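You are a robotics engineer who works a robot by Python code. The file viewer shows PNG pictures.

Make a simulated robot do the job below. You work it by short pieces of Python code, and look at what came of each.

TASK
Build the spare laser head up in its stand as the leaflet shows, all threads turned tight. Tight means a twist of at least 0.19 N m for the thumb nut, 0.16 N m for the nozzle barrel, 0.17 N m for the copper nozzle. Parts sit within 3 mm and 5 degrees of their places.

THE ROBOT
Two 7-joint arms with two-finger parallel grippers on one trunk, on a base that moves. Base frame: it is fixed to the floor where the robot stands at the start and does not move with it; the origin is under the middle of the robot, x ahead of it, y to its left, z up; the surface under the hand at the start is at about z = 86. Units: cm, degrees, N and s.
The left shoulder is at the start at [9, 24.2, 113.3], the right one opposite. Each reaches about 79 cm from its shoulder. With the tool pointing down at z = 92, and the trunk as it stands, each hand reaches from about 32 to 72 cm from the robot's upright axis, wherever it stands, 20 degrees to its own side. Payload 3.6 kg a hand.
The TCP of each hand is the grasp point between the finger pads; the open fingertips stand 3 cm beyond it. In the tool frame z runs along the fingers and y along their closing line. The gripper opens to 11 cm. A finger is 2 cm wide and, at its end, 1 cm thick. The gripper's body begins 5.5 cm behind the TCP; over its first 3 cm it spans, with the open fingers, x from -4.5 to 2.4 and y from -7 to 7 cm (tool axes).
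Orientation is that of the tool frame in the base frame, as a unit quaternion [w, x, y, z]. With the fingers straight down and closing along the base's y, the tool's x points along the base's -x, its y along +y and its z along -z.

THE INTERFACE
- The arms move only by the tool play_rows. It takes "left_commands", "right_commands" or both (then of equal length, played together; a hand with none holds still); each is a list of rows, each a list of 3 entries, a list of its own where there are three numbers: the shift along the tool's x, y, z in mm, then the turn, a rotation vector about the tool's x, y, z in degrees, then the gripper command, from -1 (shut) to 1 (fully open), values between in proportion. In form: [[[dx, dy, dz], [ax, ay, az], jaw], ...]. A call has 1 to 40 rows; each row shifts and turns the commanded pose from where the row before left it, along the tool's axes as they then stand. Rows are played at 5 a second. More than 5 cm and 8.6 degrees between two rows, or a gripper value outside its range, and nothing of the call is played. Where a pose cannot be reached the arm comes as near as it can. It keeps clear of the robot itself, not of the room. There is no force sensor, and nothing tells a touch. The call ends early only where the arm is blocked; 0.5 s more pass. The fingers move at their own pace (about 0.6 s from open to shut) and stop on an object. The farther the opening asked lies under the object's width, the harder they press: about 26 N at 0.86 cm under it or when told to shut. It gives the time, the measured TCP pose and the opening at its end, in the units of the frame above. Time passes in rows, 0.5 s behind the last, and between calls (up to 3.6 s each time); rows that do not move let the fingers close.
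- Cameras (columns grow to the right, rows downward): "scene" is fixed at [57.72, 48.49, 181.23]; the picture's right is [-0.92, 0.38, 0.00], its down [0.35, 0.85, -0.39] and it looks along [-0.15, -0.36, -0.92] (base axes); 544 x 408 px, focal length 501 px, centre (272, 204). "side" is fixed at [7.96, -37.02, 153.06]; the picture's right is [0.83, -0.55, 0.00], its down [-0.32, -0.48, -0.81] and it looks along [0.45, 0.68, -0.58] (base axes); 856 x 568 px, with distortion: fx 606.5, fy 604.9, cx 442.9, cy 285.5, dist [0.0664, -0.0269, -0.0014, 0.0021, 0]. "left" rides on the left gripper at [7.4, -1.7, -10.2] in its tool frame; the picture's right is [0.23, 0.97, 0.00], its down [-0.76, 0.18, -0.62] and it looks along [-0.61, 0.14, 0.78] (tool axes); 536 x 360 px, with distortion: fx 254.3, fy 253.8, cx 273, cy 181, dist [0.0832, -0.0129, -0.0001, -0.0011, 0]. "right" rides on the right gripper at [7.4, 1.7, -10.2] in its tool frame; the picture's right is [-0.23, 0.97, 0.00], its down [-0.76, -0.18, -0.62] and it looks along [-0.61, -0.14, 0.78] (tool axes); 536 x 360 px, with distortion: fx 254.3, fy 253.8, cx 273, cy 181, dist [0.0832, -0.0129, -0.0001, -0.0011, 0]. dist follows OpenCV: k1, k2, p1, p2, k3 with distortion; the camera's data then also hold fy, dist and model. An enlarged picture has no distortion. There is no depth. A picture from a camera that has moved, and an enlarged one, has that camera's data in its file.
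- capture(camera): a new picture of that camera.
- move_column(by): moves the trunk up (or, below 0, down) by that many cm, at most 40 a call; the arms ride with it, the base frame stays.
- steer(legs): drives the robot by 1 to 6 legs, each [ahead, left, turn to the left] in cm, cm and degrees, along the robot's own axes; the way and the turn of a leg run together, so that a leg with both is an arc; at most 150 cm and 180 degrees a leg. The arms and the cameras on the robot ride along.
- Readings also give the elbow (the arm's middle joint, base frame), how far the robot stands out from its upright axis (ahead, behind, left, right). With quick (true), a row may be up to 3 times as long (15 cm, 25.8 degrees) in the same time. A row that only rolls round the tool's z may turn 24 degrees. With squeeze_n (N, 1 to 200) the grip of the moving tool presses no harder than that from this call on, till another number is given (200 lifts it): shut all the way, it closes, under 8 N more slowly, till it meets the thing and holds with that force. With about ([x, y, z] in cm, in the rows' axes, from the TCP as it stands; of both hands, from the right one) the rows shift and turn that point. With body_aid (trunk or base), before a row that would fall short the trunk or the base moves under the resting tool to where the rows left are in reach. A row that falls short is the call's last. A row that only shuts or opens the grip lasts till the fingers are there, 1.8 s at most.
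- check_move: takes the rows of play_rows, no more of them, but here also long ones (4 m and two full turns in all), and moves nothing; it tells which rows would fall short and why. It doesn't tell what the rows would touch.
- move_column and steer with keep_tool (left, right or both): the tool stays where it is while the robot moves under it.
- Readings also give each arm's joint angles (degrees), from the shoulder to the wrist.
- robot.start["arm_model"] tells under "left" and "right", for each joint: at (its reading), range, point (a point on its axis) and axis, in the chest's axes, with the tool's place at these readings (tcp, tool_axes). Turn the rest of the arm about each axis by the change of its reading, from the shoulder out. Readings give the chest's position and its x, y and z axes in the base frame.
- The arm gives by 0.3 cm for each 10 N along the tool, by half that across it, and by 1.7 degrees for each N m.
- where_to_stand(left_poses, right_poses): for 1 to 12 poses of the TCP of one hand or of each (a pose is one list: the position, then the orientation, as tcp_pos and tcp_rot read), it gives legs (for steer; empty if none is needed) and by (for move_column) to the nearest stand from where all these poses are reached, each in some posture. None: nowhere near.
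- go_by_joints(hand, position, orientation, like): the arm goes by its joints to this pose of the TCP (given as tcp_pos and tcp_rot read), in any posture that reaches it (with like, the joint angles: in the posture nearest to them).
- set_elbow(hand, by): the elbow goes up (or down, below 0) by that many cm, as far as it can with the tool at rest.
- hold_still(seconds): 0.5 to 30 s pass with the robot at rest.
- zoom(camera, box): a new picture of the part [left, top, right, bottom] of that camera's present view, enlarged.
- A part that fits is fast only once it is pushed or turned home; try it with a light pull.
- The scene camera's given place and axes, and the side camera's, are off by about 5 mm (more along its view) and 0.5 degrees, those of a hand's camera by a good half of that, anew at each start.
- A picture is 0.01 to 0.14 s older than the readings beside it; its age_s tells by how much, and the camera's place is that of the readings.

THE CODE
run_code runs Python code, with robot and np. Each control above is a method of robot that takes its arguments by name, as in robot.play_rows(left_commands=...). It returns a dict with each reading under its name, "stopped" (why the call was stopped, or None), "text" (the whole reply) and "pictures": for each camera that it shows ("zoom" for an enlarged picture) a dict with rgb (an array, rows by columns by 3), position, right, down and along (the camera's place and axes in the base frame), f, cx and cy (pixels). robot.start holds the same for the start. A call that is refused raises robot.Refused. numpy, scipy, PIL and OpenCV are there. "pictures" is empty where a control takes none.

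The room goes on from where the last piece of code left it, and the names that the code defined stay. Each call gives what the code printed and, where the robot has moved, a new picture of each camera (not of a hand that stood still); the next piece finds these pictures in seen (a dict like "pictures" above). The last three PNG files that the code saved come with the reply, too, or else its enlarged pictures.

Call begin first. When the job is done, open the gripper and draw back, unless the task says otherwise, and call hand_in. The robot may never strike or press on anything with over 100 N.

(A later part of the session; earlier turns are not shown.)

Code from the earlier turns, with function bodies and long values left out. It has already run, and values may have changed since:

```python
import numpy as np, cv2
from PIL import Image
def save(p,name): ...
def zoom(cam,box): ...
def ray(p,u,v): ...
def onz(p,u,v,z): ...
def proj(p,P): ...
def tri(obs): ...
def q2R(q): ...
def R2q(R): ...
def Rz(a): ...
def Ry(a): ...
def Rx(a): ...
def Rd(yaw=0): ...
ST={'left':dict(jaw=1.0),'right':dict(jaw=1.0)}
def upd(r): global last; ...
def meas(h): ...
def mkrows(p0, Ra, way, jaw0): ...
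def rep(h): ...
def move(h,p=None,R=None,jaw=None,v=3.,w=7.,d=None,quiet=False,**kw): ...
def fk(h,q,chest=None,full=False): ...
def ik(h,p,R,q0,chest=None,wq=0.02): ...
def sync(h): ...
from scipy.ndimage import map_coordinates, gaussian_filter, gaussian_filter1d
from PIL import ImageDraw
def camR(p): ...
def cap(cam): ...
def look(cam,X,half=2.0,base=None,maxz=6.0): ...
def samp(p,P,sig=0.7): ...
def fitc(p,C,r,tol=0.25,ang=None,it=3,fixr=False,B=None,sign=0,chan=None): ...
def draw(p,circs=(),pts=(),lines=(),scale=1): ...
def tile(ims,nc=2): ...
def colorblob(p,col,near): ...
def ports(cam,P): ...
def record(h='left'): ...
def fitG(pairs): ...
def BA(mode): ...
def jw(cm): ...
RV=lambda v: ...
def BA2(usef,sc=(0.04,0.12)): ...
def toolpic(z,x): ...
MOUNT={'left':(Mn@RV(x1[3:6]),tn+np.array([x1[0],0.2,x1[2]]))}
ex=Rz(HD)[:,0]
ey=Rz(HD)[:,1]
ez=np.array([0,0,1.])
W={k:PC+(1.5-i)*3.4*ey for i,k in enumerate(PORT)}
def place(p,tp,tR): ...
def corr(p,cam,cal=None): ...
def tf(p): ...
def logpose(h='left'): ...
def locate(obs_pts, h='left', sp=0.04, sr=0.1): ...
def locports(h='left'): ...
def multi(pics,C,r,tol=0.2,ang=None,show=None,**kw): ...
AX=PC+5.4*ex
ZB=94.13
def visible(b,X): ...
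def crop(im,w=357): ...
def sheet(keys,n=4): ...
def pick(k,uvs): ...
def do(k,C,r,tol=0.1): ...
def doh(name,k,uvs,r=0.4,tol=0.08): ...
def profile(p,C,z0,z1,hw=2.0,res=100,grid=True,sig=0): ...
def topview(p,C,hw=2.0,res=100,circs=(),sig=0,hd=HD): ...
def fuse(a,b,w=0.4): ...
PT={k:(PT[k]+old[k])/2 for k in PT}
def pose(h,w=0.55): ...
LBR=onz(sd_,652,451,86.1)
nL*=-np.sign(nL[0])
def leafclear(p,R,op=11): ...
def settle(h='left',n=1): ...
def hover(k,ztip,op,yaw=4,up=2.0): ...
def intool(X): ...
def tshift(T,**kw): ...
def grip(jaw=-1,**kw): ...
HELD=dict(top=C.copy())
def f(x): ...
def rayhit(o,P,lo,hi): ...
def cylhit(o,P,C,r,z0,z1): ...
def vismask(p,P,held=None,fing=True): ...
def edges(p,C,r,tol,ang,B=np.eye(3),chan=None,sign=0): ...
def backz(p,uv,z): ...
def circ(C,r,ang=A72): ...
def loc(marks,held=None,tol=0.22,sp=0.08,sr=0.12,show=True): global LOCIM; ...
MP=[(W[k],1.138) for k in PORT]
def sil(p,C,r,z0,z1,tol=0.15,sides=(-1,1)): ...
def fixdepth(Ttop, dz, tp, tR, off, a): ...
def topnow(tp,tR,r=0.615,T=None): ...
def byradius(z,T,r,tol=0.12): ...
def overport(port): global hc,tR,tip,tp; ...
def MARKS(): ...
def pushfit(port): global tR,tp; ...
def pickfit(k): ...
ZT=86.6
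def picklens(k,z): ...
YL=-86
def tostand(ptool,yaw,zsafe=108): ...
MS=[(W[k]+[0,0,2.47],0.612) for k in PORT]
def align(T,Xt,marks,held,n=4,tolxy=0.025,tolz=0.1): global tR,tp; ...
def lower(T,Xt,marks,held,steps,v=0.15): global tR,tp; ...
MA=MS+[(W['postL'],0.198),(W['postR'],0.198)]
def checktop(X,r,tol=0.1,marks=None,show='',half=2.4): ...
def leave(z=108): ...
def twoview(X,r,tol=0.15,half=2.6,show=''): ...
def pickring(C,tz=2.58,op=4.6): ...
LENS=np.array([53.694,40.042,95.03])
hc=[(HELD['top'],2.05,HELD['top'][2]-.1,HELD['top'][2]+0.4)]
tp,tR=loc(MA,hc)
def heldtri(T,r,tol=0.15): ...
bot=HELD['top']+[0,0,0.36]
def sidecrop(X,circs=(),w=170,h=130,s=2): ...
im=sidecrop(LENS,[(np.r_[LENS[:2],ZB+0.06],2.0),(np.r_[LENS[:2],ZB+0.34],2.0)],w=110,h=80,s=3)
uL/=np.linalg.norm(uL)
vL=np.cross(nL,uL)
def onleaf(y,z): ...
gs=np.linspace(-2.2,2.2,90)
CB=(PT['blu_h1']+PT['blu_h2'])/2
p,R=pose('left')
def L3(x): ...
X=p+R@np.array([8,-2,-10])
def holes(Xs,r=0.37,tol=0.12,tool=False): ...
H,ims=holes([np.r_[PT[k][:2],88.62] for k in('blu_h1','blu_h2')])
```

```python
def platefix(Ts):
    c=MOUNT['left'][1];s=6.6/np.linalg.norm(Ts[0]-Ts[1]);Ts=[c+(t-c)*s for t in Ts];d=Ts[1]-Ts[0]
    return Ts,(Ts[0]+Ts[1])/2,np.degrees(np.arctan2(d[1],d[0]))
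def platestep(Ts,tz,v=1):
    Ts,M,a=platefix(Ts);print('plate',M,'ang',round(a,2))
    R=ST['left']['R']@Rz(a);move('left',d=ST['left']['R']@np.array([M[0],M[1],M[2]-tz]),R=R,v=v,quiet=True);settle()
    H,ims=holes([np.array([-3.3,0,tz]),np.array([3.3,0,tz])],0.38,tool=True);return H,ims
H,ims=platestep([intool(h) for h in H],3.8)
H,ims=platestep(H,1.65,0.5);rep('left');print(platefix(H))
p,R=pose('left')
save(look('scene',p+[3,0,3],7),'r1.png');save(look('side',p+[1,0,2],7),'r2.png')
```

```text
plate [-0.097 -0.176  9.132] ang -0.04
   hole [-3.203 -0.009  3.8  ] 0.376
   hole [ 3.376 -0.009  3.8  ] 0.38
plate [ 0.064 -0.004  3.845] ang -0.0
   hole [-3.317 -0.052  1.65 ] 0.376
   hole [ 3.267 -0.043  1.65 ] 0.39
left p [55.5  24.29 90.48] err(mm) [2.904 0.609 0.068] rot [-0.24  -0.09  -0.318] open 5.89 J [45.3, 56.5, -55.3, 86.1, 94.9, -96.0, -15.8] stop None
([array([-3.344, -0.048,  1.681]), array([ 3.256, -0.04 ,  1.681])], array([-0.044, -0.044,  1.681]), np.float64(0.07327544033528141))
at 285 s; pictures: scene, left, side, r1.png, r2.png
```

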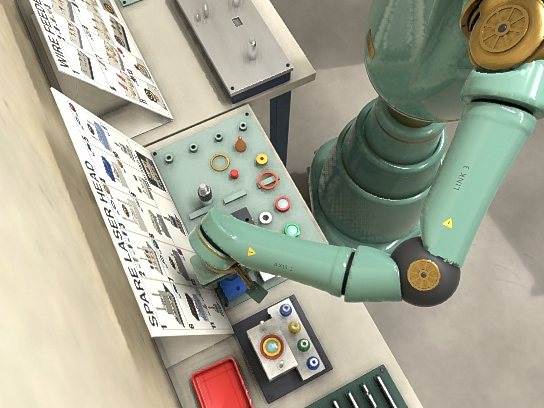

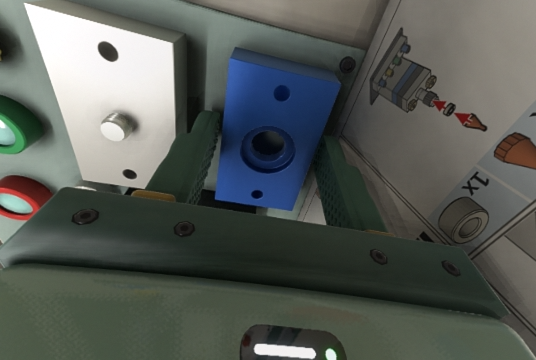

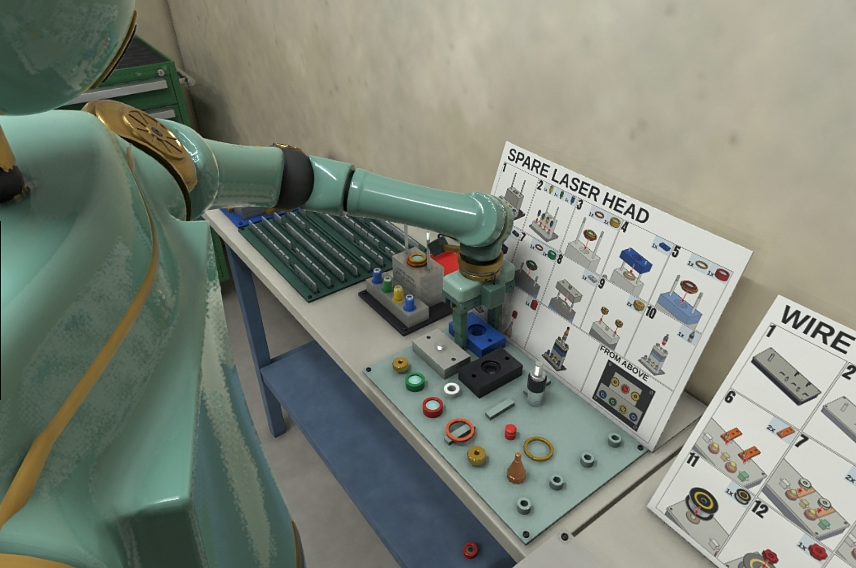

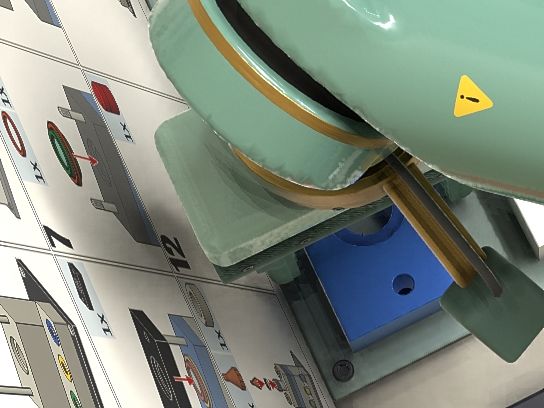

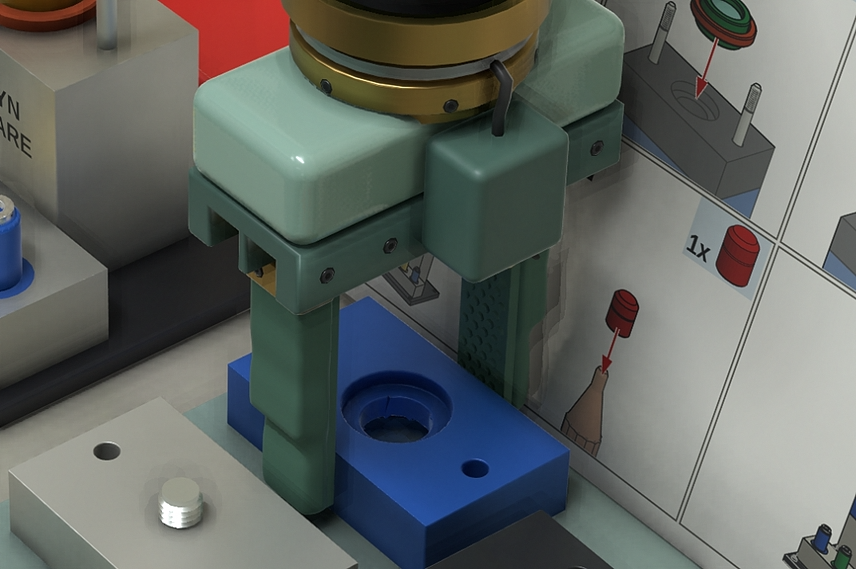

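```python
def liftplate(H):
    grip()
    move('left',d=[0,0,1.0],v=0.5,quiet=True);move('left',d=[0,0,3],v=1.5,quiet=True);move('left',np.r_[ST['left']['p'][:2]-[1,0],109],v=2,quiet=True);settle()
    H,ims=holes([h*[1,0,1] for h in H],0.38,tool=True);Ts,M,a=platefix(H);print(Ts,M,a);HELD.update(top=M,ang=a,H=Ts)
def overposts():
    global hc,bot,PTOP,tp,tR
    M=HELD['top'];bot=M+[0,0,2.0];PTOP=np.r_[AX[:2],101.68]
    yaw=YL+HELD['ang']
    p=PTOP+[-0.12,-0.03,1.0]-Rd(yaw)@bot
    move('left',[52,30,109],Rd(yaw),v=2,quiet=True);move('left',np.r_[p[:2],109],v=2,quiet=True);move('left',p,v=1,quiet=True);settle();rep('left')
    hc=[(M+[-4.4,-2.7,-.1],M+[4.4,2.7,2.1])]
    align(bot,PTOP+[0,0,0.35],MB,hc,tolxy=0.05)
    d=tR@(HELD['H'][1]-HELD['H'][0]);print('heading',np.degrees(np.arctan2(d[1],d[0]))-90,'tilt',tR[:,2])
    c=[tp+tR@(M+np.array([x,y,z])) for z in (0,2) for x,y in [(-4.3,-2.6),(4.3,-2.6),(4.3,2.6),(-4.3,2.6)]]
    Ls=[(c[i],c[(i+1)%4]) for i in range(4)]+[(c[4+i],c[4+(i+1)%4]) for i in (0,3)]
    zs=look('side',PTOP,2);save(draw(zs,[(tp+tR@h,0.38) for h in HELD['H']],lines=Ls,scale=1.5),'r1.png')
MB=MS+MP
liftplate(H);overposts()
```

```text
left p [55.51 24.3  90.46] err(mm) [ 3.004  0.709 -0.132] rot [-0.24  -0.09  -0.318] open 5.19 J [45.3, 56.5, -55.3, 86.0, 95.0, -96.1, -15.8] stop None
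   hole [-3.354  0.014  1.65 ] 0.377
   hole [3.247 0.019 1.65 ] 0.382
[array([-3.351,  0.014,  1.646]), array([3.249, 0.019, 1.646])] [-0.051  0.016  1.646] 0.04521438701428807
left p [ 53.75  40.26 106.15] err(mm) [ 2.063  1.568 -1.764] rot [ 0.084 -0.078  0.251] open 5.19 J [54.1, 83.9, -52.4, 91.9, 119.6, -106.5, -27.6] stop None
  off [-0.02  -0.014  0.622]
  off [-0.021 -0.102  0.09 ]
  off [-0.065  0.    -0.08 ]
  off [0.075 0.012 0.036]
  off [0.052 0.021 0.033]
heading 4.377657610001535 tilt [ 0.006  0.003 -1.   ]
at 298 s; pictures: scene, left, side, r1.png
```

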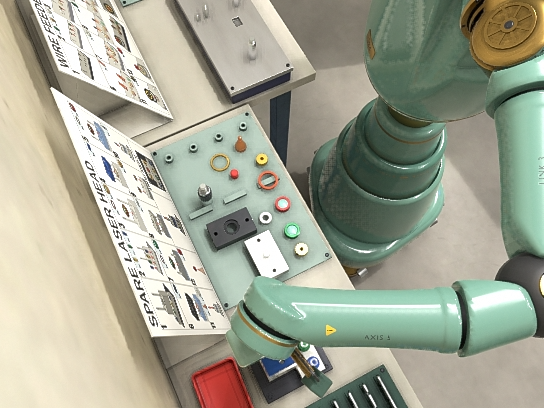

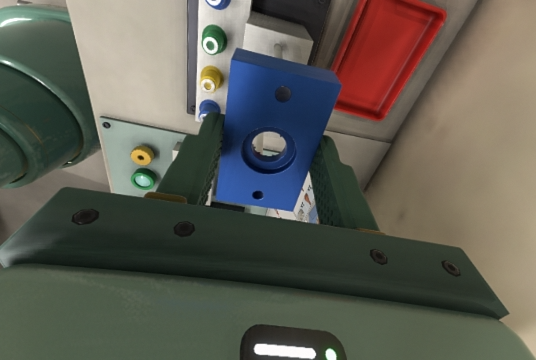

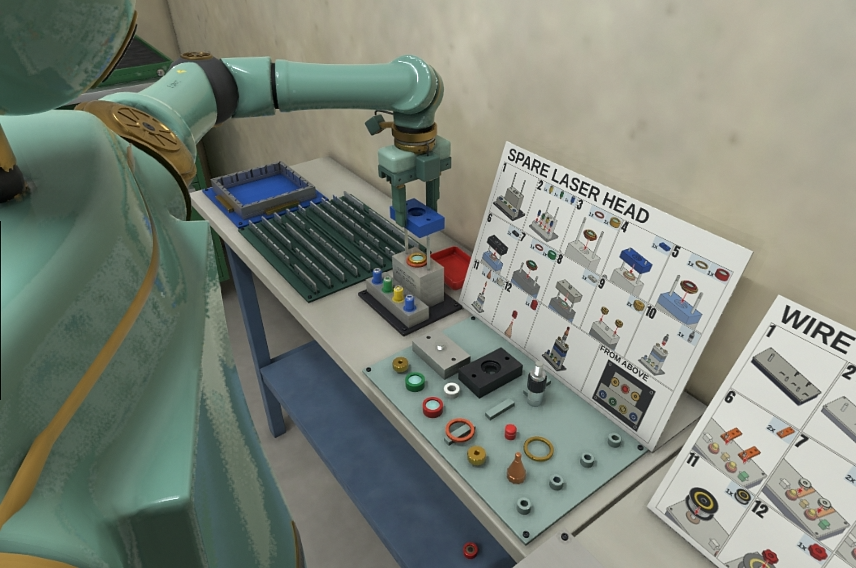

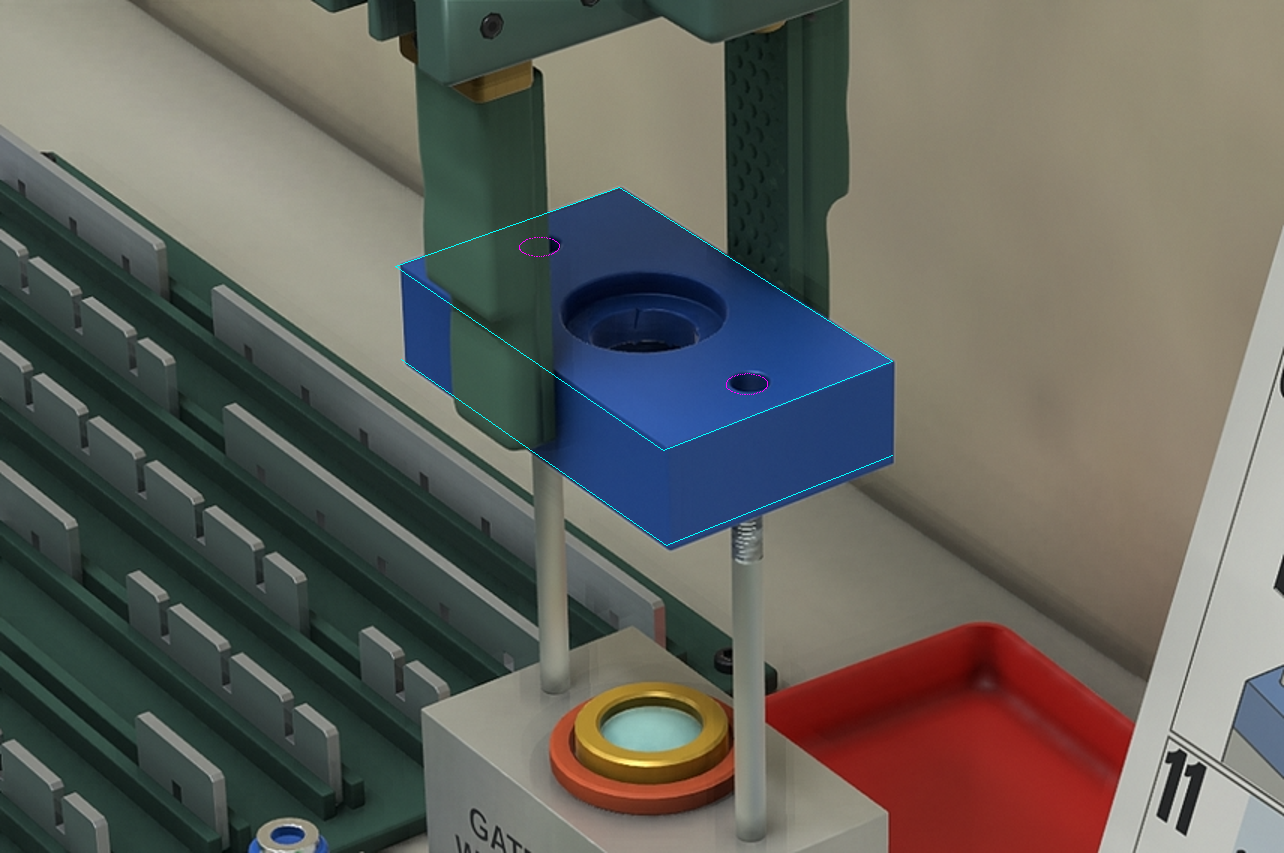

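```python
def level(tR,frac=0.8,dyaw=0,about=None):
    rv=np.degrees(np.cross(tR[:,2],-ez))*frac+np.array([0,0,dyaw]);Rn=RV(rv)@ST['left']['R']
    T=np.zeros(3) if about is None else about
    move('left',ST['left']['p']+ST['left']['R']@T-Rn@T,Rn,quiet=True);settle()
level(tR,0.7,-0.25,bot)
bot=HELD['top']+[0,0,2.08]
align(bot,PTOP+[0,0,0.25],MB,hc,tolxy=0.06,n=2)
def slide(T,Xt,marks,held,steps,maxdev=0.25,v=0.3):
    global tp,tR
    for dz in steps:
        move('left',d=[0,0,-dz],v=v,quiet=True);settle()
        tp,tR=loc(marks,held,show=False);dv=tp-ST['left']['p'];print('  at',tp+tR@T-Xt,'dev mm',10*dv)
        if dv[2]>maxdev: print('  resistance');return False
    return True
ok=slide(bot,W['pocket'],MB,hc,[0.4,0.4,0.8,1.5,1.5,1.5])
save(tile([look('side',W['pocket']+[0,0,2],2)['rgb'],cap('left')['rgb']]),'r1.png')
```

```text
off [0.099 0.015 0.059]
  off [0.043 0.043 0.041]
  off [-0.043  0.001 -0.066]
  at [-0.059 -0.012  7.323] dev mm [ 1.296 -0.149  0.216]
  at [-0.069  0.037  6.899] dev mm [ 1.196  0.364 -0.022]
  at [ 0.024 -0.028  6.057] dev mm [ 2.157 -0.289 -0.446]
  at [-0.019  0.06   4.551] dev mm [ 1.73   0.639 -0.507]
  at [-0.073 -0.026  3.062] dev mm [ 1.129 -0.281 -0.397]
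  at [-0.048  0.053  1.557] dev mm [ 1.389  0.515 -0.442]
at 308 s; pictures: scene, left, side, r1.png
```

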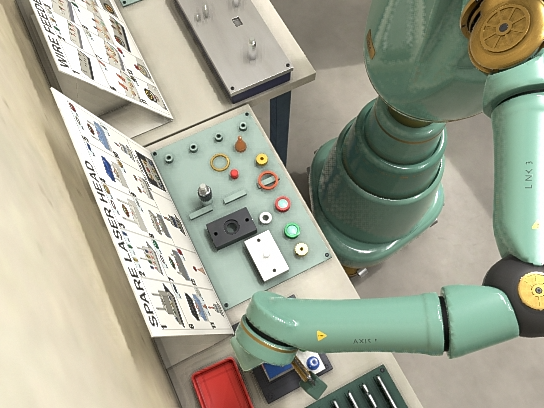

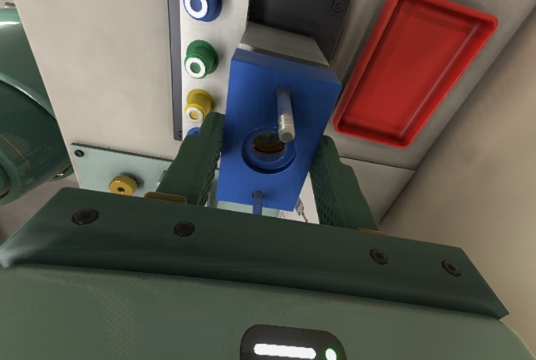

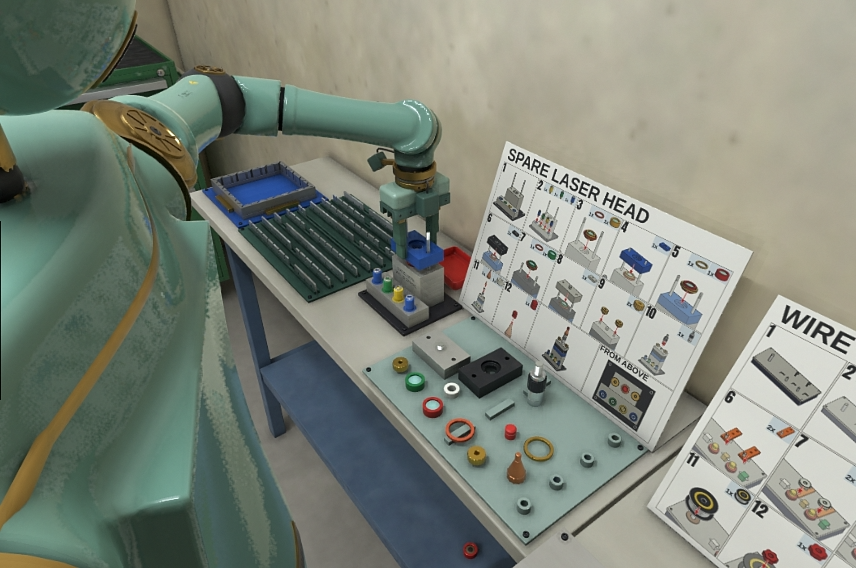

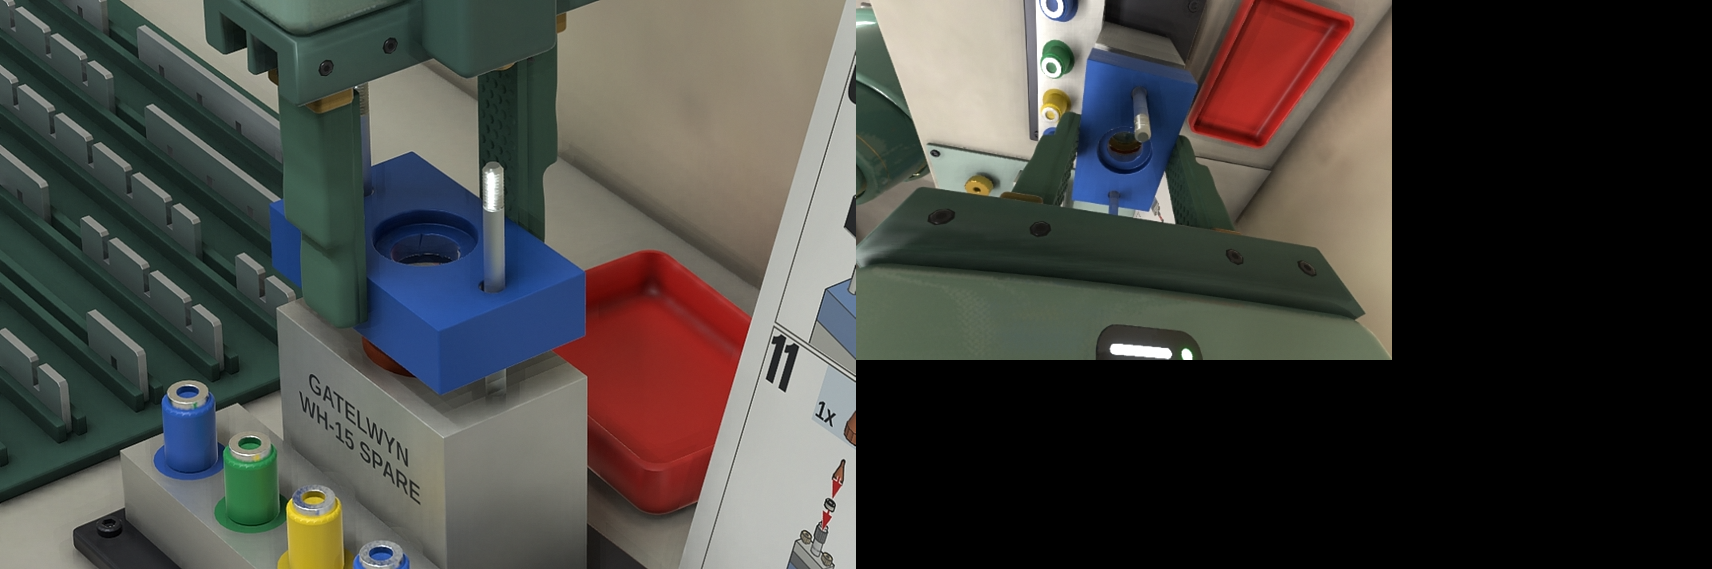

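```python
move('left',d=[0.04,-0.03,0],quiet=True)
ok=slide(bot,W['pocket'],MB,hc,[0.6,0.35,0.3,0.2,0.2,0.15,0.12],v=0.15,maxdev=0.22)
save(tile([sidecrop(W['pocket']+[0,0,0.5],w=200,h=150)]),'r1.png')
```

```text
at [-0.051  0.022  1.003] dev mm [0.962 0.517 0.018]
  at [-0.033  0.044  0.67 ] dev mm [1.152 0.74  0.186]
  at [-0.023 -0.006  0.287] dev mm [ 1.269  0.267 -0.64 ]
  at [0.039 0.009 0.2  ] dev mm [1.822 0.349 0.49 ]
  at [0.007 0.023 0.165] dev mm [1.441 0.525 2.132]
  at [-0.005  0.033  0.184] dev mm [1.267 0.66  3.826]
  resistance
at 315 s; pictures: scene, left, side, r1.png
```

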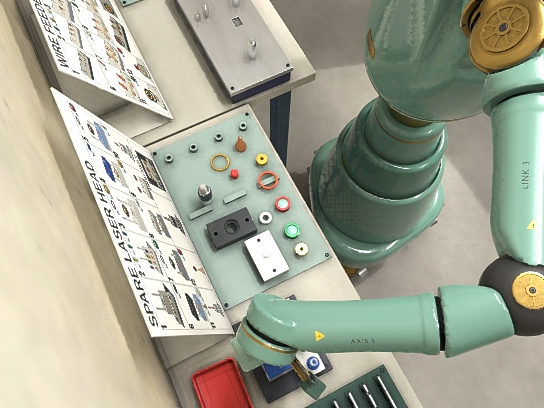

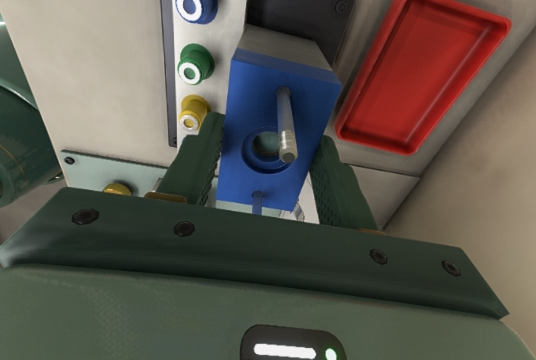

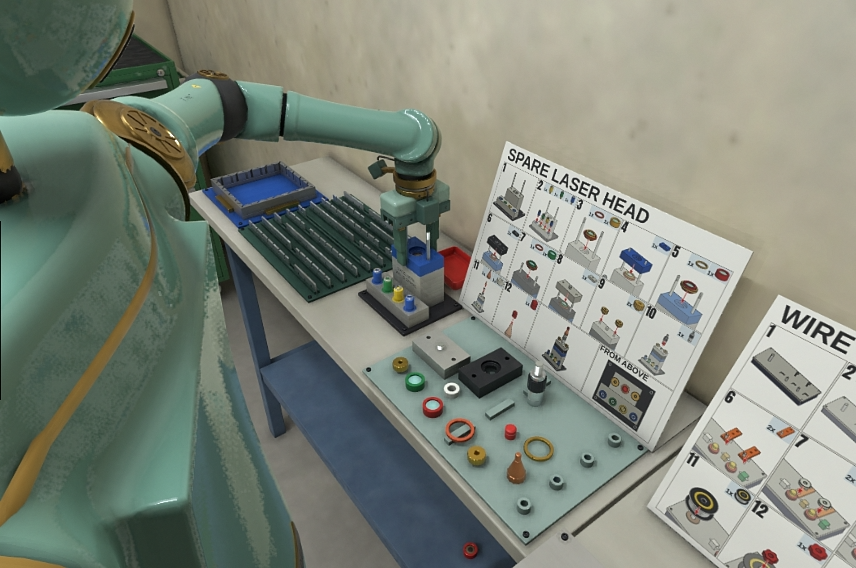

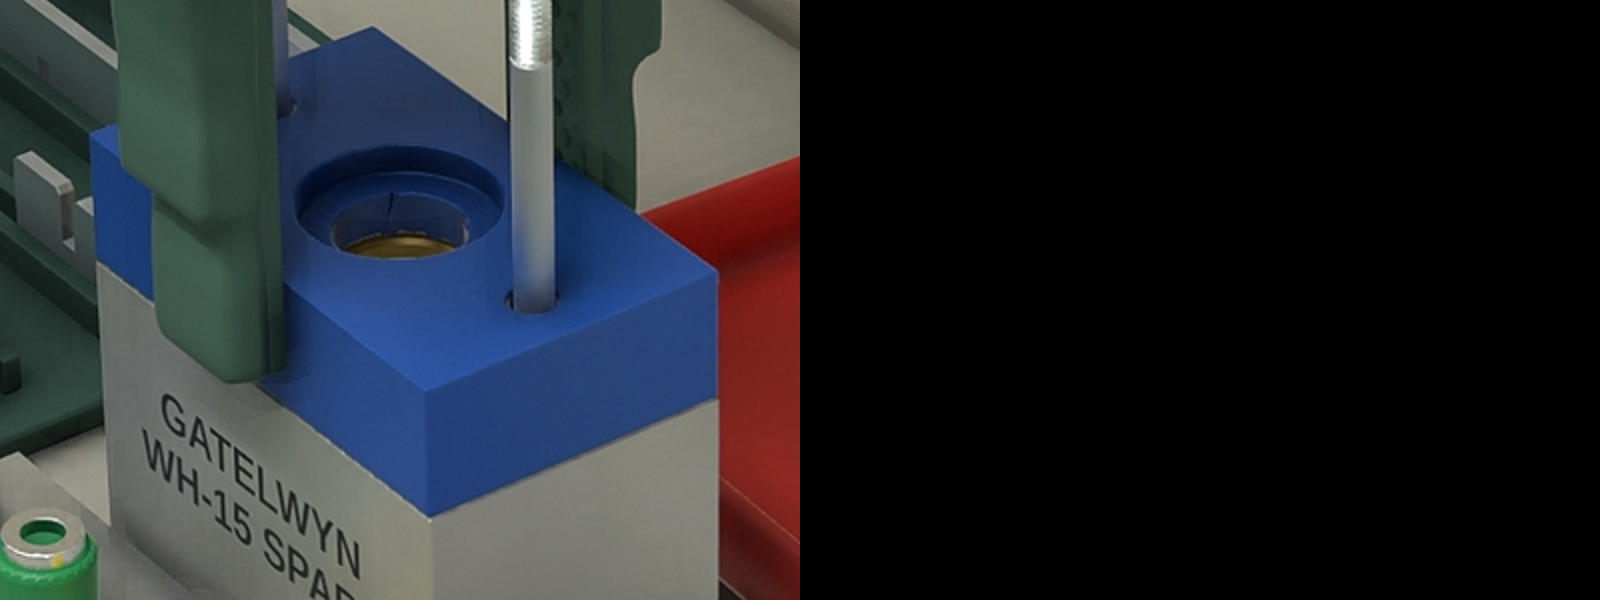

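```python
def release(op,up=3.5,dev=None,keep=0.05):
    dv=tp[2]-ST['left']['p'][2] if dev is None else dev
    if dv>keep: move('left',d=[0,0,dv-keep],v=0.2,quiet=True)
    grip(jw(op));move('left',d=[0,0,up],v=1,quiet=True);settle()
release(6.2,5)
C,z,zs=checktop(np.r_[AX[:2],96.33],1.56,0.1,show='blue pocket')
POCK=C.copy()
def faceview(zs,z0,z1):
    # the stack's -y face, laid flat
    xs=np.arange(-3.2,3.2,0.01);zz=np.arange(z1,z0,-0.01)
    P=np.r_[AX[:2],0]-4.3*ey+xs[None,:,None]*ex+zz[:,None,None]*ez
    im=Image.fromarray(np.clip(samp(zs,P,0),0,255).astype(np.uint8));dr=ImageDraw.Draw(im)
    for k in range(4):
        y=(z1-(ZB+2.2*k))*100;dr.line((0,y,50,y),fill=(255,0,0));dr.line((590,y,640,y),fill=(255,0,0))
    return np.array(im)
save(tile([faceview(look('side',W['pocket']-3*ey+[0,0,1],2),93,97.5),draw(z,[(C,1.56)])]),'r2.png')
```

```text
left p [53.75 40.17 97.94] err(mm) [ 2.402  0.523 -0.5  ] rot [-0.193 -0.247  0.016] open 6.18 J [45.6, 80.1, -55.5, 87.2, 110.3, -90.8, -36.3] stop None
    [0.029 0.014 0.   ] 1.555 63
    [0.043 0.023 0.   ] 1.542 69
blue pocket top [53.716 40.098 96.336] rel [0.032 0.015 0.006] [0.004746512339677202, 0.0047465123396635035]
at 318 s; pictures: scene, left, side, r2.png
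```

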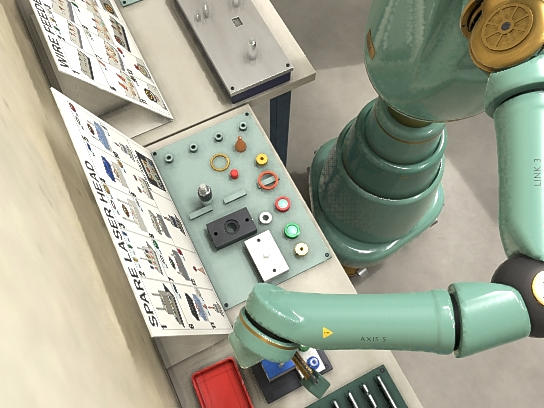

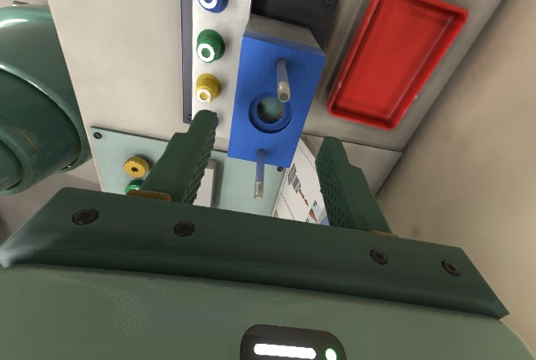

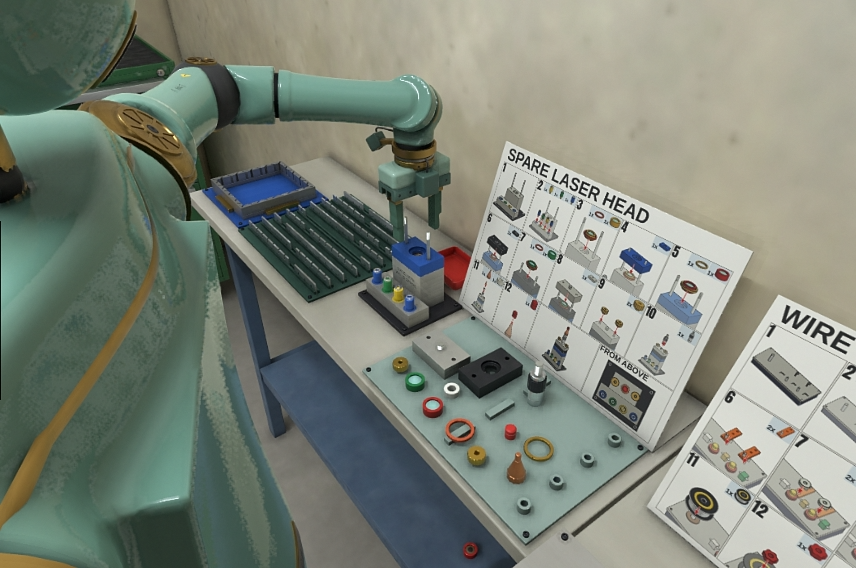

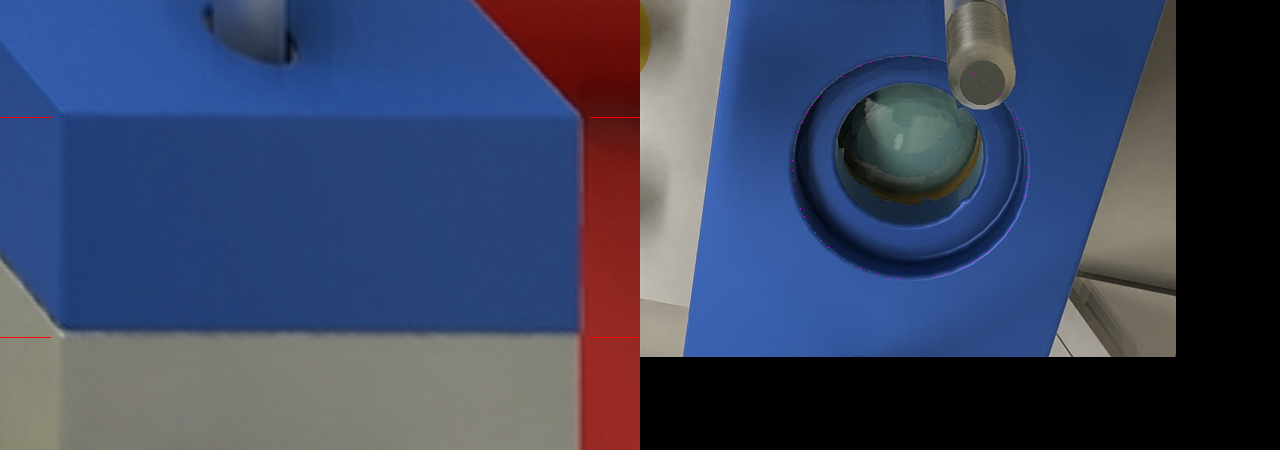

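```python
def dolens(k,POCK):
    global hc,bot,tp,tR
    leave()
    hover(k,ZT+0.7,4.2,up=2.0)
    zh=picklens(k,look('left',PT[k],2.4))
    bot=HELD['top']+[0,0,1.32]
    tostand(POCK+[-0.12,-0.03,1.5]-Rd(YL)@bot,YL)
    hc=[(HELD['top'],1.56,HELD['top'][2]-.1,HELD['top'][2]+1.35)]
    tp,tR=loc(MA,hc)
    HELD['top'],zs=heldtri(HELD['top'],1.015,0.15);bot=HELD['top']+[0,0,1.32]
    align(bot,POCK+[0,0,0.22],MA+[(POCK,1.555)],hc,tolxy=0.04,n=5)
    save(tile([sidecrop(POCK+[0,0,.7],[(tp+tR@(bot-[0,0,.07]),1.5),(tp+tR@HELD['top'],1.015)],w=120,h=90,s=3),draw(zh,[(HELD['top'],1.015),(bot-[0,0,.07],1.5)])]),'r1.png')
dolens('lensRed',POCK)
```

```text
left p [40.77 14.92 92.28] err(mm) [ 0.391  0.607 -0.2  ] rot [ 0.225  0.123 -0.101] open 4.19 J [45.9, 59.5, -68.8, 121.0, 90.3, -100.7, 111.4] stop None
hover [ 0.075 -0.104  4.459] 1.0249545216683198
low [ 0.035 -0.006  2.481] 1.0206347524745363
left p [40.76 14.94 90.31] err(mm) [ 0.964  1.899 -0.011] rot [ 0.221  0.237 -0.101] open 2.85 J [43.9, 58.2, -69.3, 118.7, 87.1, -98.3, 109.8] stop None
held [0.033 0.009 2.481] 1.0232321176802477
left p [ 53.59  40.19 101.7 ] err(mm) [0.011 1.554 0.633] rot [0.    0.    0.296] open 2.85 J [47.8, 82.3, -52.7, 90.1, 114.0, -97.5, -32.2] stop None
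loc [ 53.633  40.131 101.678] d [ 0.043  0.011  0.007 -0.011  0.103  0.203] n 303 med mm 0.076 dev from cmd mm [0.44  0.968 0.416]
heldtri [0.033 0.009 2.481] -> [0.066 0.003 2.422] gap 0.016
  off [-0.092  0.102  1.385]
  off [ 0.054  0.017 -0.014]
  off [ 0.067  0.004 -0.004]
  off [-0.006 -0.064  0.009]
  off [-0.079 -0.046 -0.028]
  off [-0.007  0.066  0.023]
at 341 s; pictures: scene, left, side, r1.png
```

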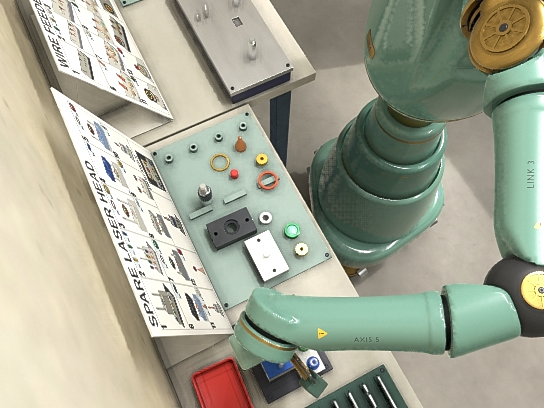

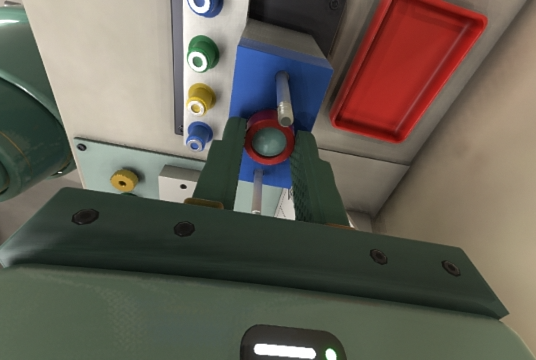

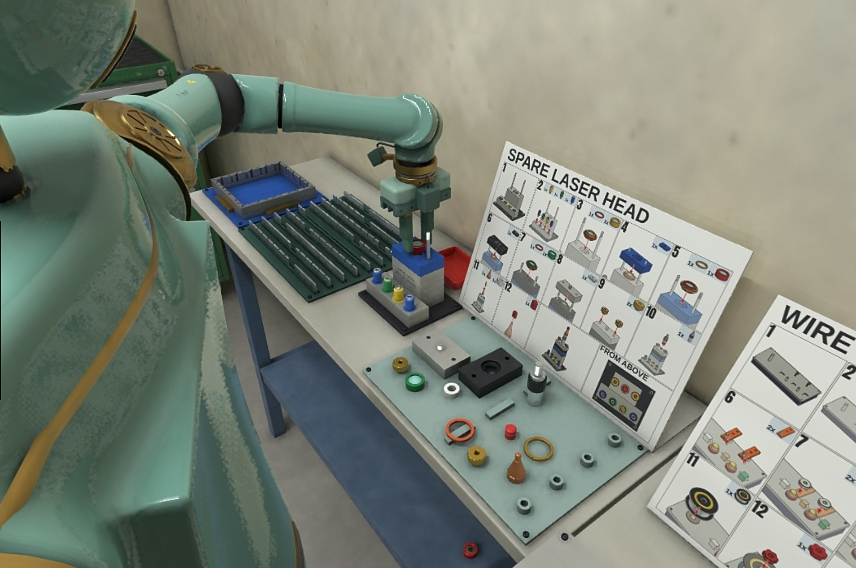

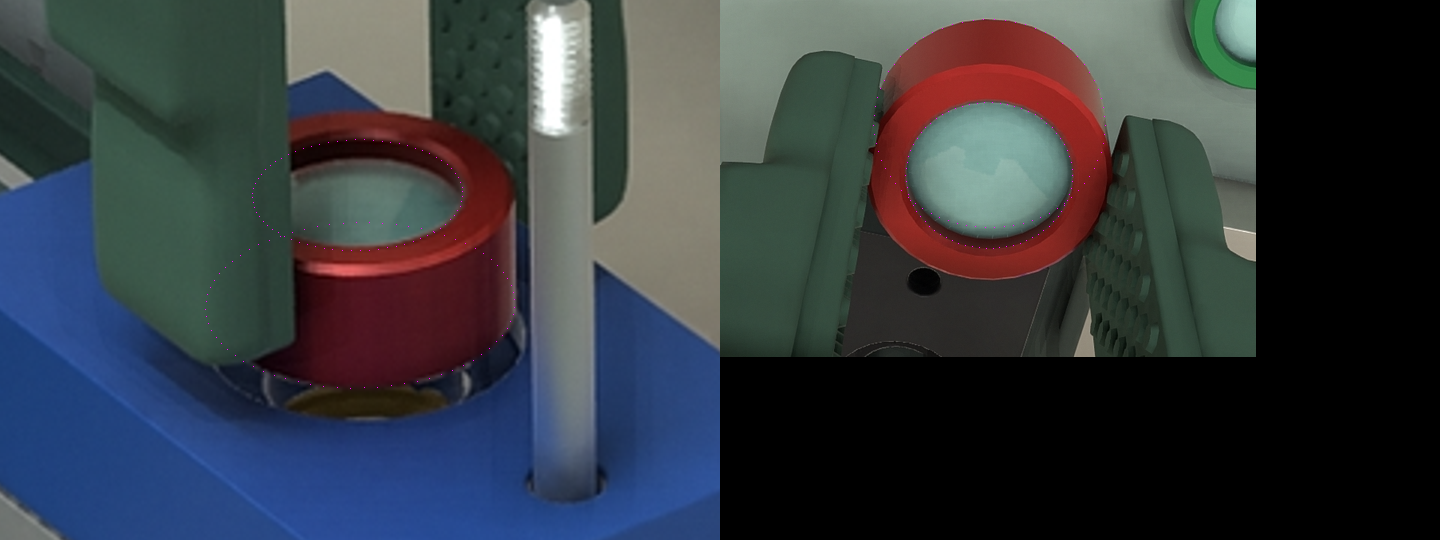

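```python
move('left',d=[0,-0.035,-0.2],v=0.15,quiet=True)
ok=slide(bot,POCK,MA,hc,[0.2,0.2,0.15,0.12,0.1],maxdev=0.22,v=0.15)
save(sidecrop(POCK+[0,0,.7],w=120,h=90,s=3),'r1.png')
```

```text
at [ 0.059 -0.039 -0.128] dev mm [1.515 0.041 0.618]
  at [ 0.038 -0.006 -0.339] dev mm [1.293 0.378 0.506]
  at [ 0.012 -0.06  -0.465] dev mm [ 1.057 -0.198  0.743]
  at [ 0.017 -0.067 -0.469] dev mm [ 1.109 -0.252  1.905]
  at [ 0.022 -0.061 -0.469] dev mm [ 1.124 -0.205  2.906]
  resistance
at 346 s; pictures: scene, left, side, r1.png
```

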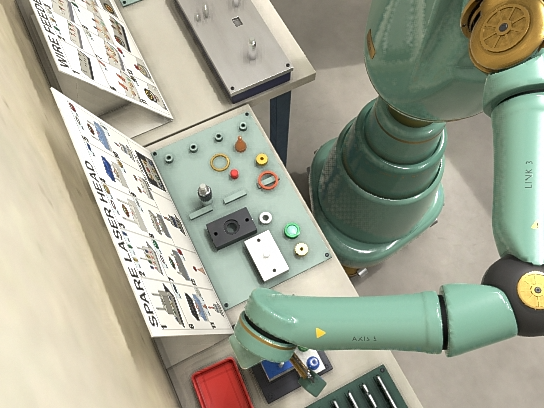

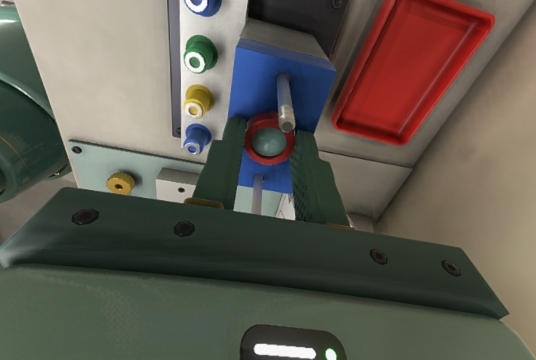

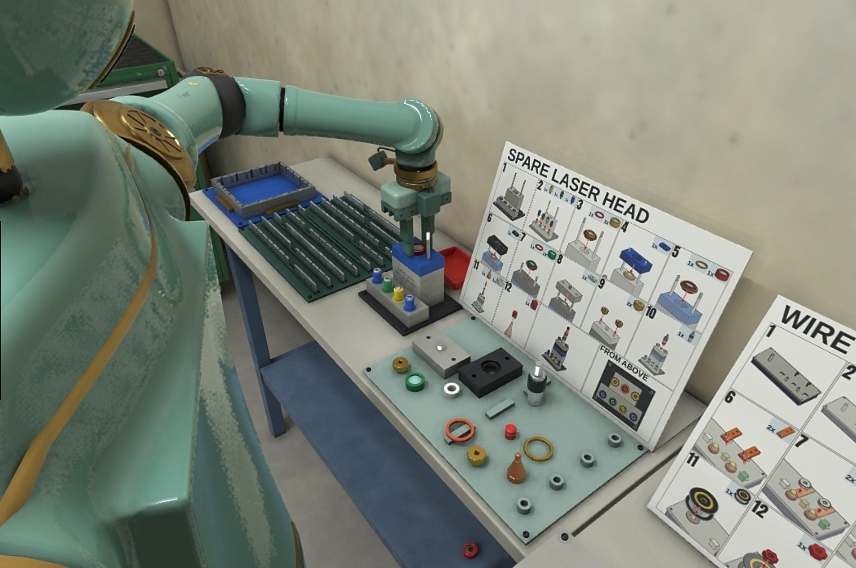

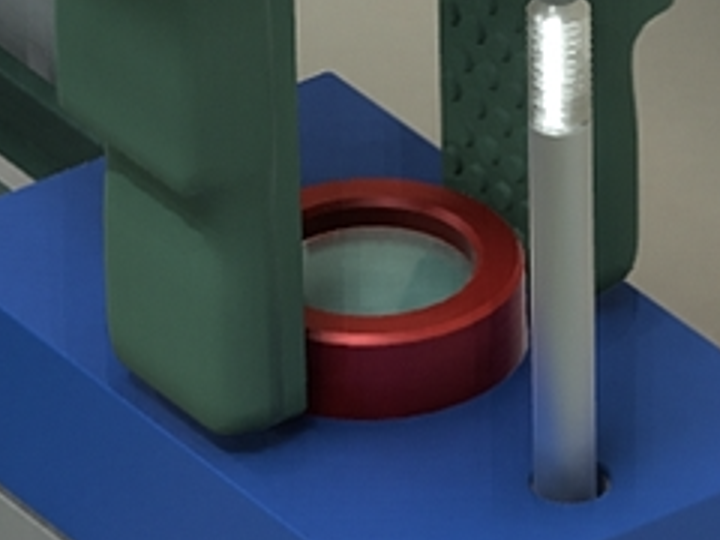

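```python
release(3.8)
C,z,zs=checktop(POCK+[0,0,0.84],1.015,show='lens');LENS=C+[0,0,0.05]
im1=profile(zs,POCK,94.7,98.7,2.6,100)
leave()
hover('ringGold',ZT+0.1,4.7,up=1.6)
C,z,zs=twoview(np.r_[PT['ringGold'][:2],86.94],1.55,0.15)
T=byradius(tf(z),intool(C),1.551,0.08);print('by radius',T)
save(tile([im1,topview(z,C,2.4,100,(1.55,2.0)),topview(zs,C,2.4,100,(1.55,2.0))],3),'r1.png')
```

```text
left p [53.78 40.04 99.57] err(mm) [1.459 0.509 0.105] rot [-0.006  0.162  0.296] open 3.75 J [45.9, 80.9, -53.4, 88.8, 111.6, -94.2, -33.7] stop None
    [ 0.026 -0.058  0.   ] 1.014 72
    [ 0.067 -0.031  0.   ] 1.005 72
lens top [53.753 40.042 97.194] rel [ 0.037 -0.056  0.018] [0.01395416651887913, 0.01395416651888517]
left p [49.14  1.1  91.28] err(mm) [ 1.87   0.839 -0.2  ] rot [ 0.115  0.004 -0.101] open 4.66 J [57.0, 31.1, -70.2, 91.0, 93.5, -108.3, 110.7] stop None
    [48.927  0.983 86.94 ] 1.549 72
    [48.899  0.952 86.94 ] 1.553 51
 [48.954  0.995 86.865] [0.008197320154264692, 0.008197320154280327] tool [ 0.106 -0.065  4.424]
by radius [ 0.125 -0.072  4.367]
at 359 s; pictures: scene, left, side, r1.png
```

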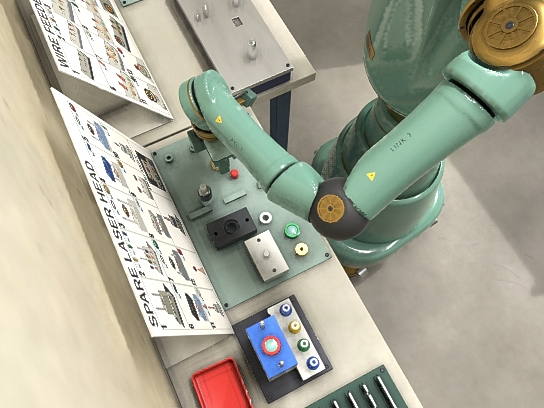

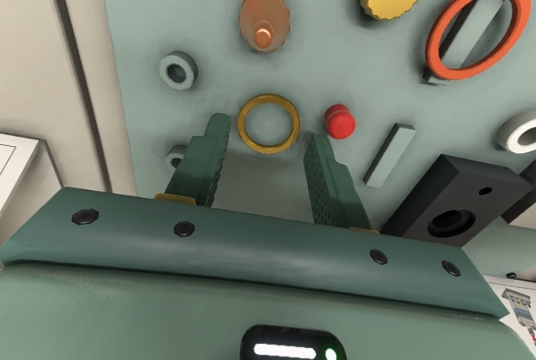

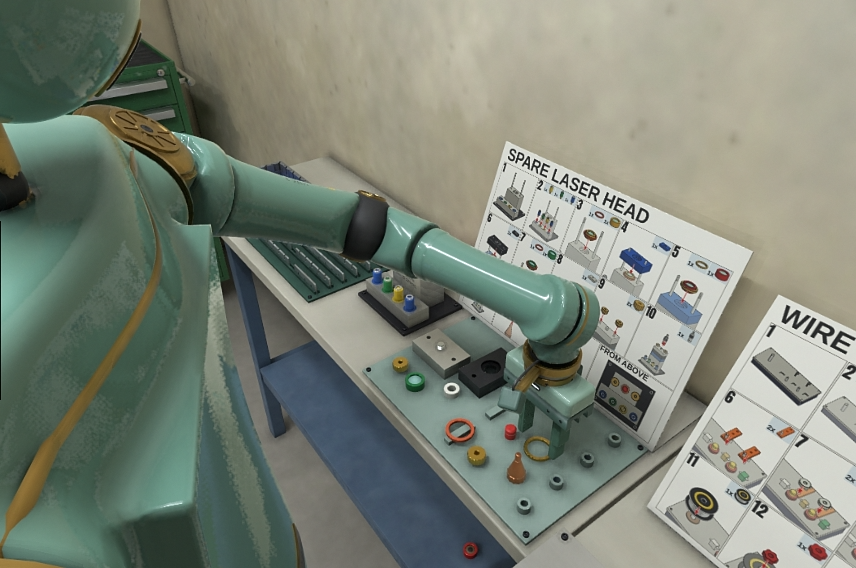

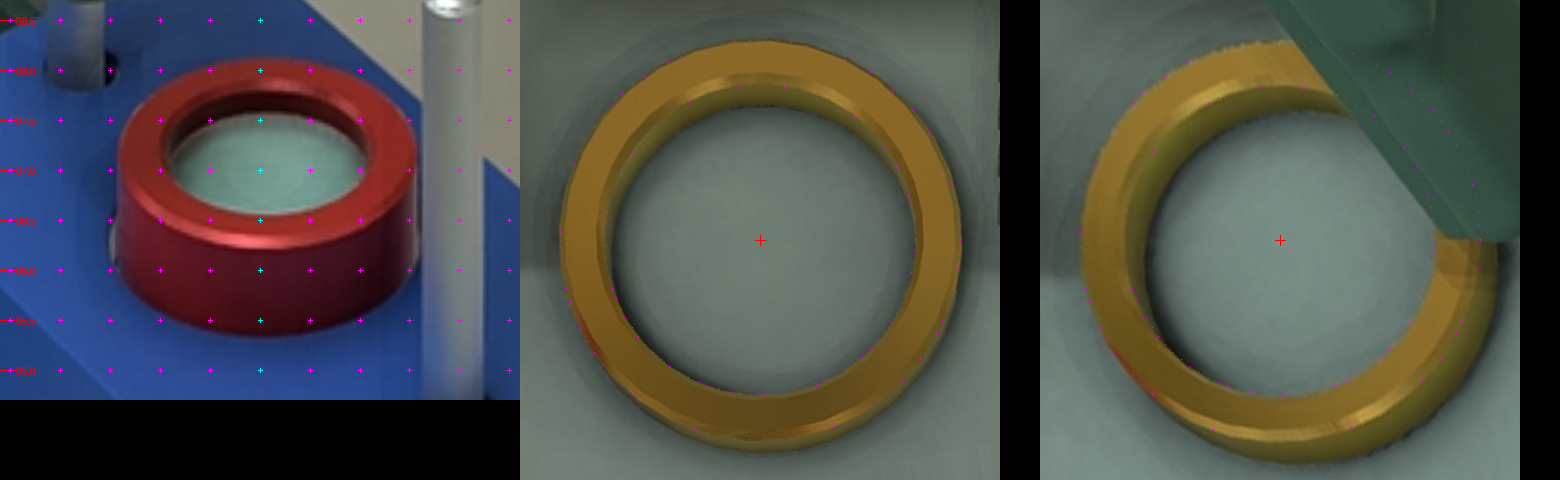

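```python
move('left',R=Rd(-20),quiet=True);settle()
def ringT(T):
    p,R=pose('left');z=tf(look('left',p+R@T,2.6));T=byradius(z,T,1.551,0.15);T=byradius(z,T,1.551,0.06);print('ring',T);return T,z
T,z=ringT(intool(C))
tshift([T[0],T[1],T[2]-3.1],v=0.7,quiet=True);settle();T,z=ringT(np.array([0,0,3.1]))
tshift([T[0]*.6,T[1]*.6,T[2]-2.68],v=0.2,quiet=True);settle();T,z=ringT(np.array([0,0,2.68]));rep('left')
p,R=pose('left');save(tile([sidecrop(C,w=200,h=150),z['rgb']]),'r1.png')
```

```text
ring [ 0.349 -0.071  3.852]
ring [-0.304  0.102  3.556]
ring [ 0.191 -0.038  2.169]
left p [48.94  1.08 89.55] err(mm) [ 1.477  0.161 -1.221] rot [-0.093  0.133 -0.149] open 4.66 J [54.3, 29.9, -68.7, 89.1, 90.4, -107.2, 84.8] stop None
at 363 s; pictures: scene, left, side, r1.png
```

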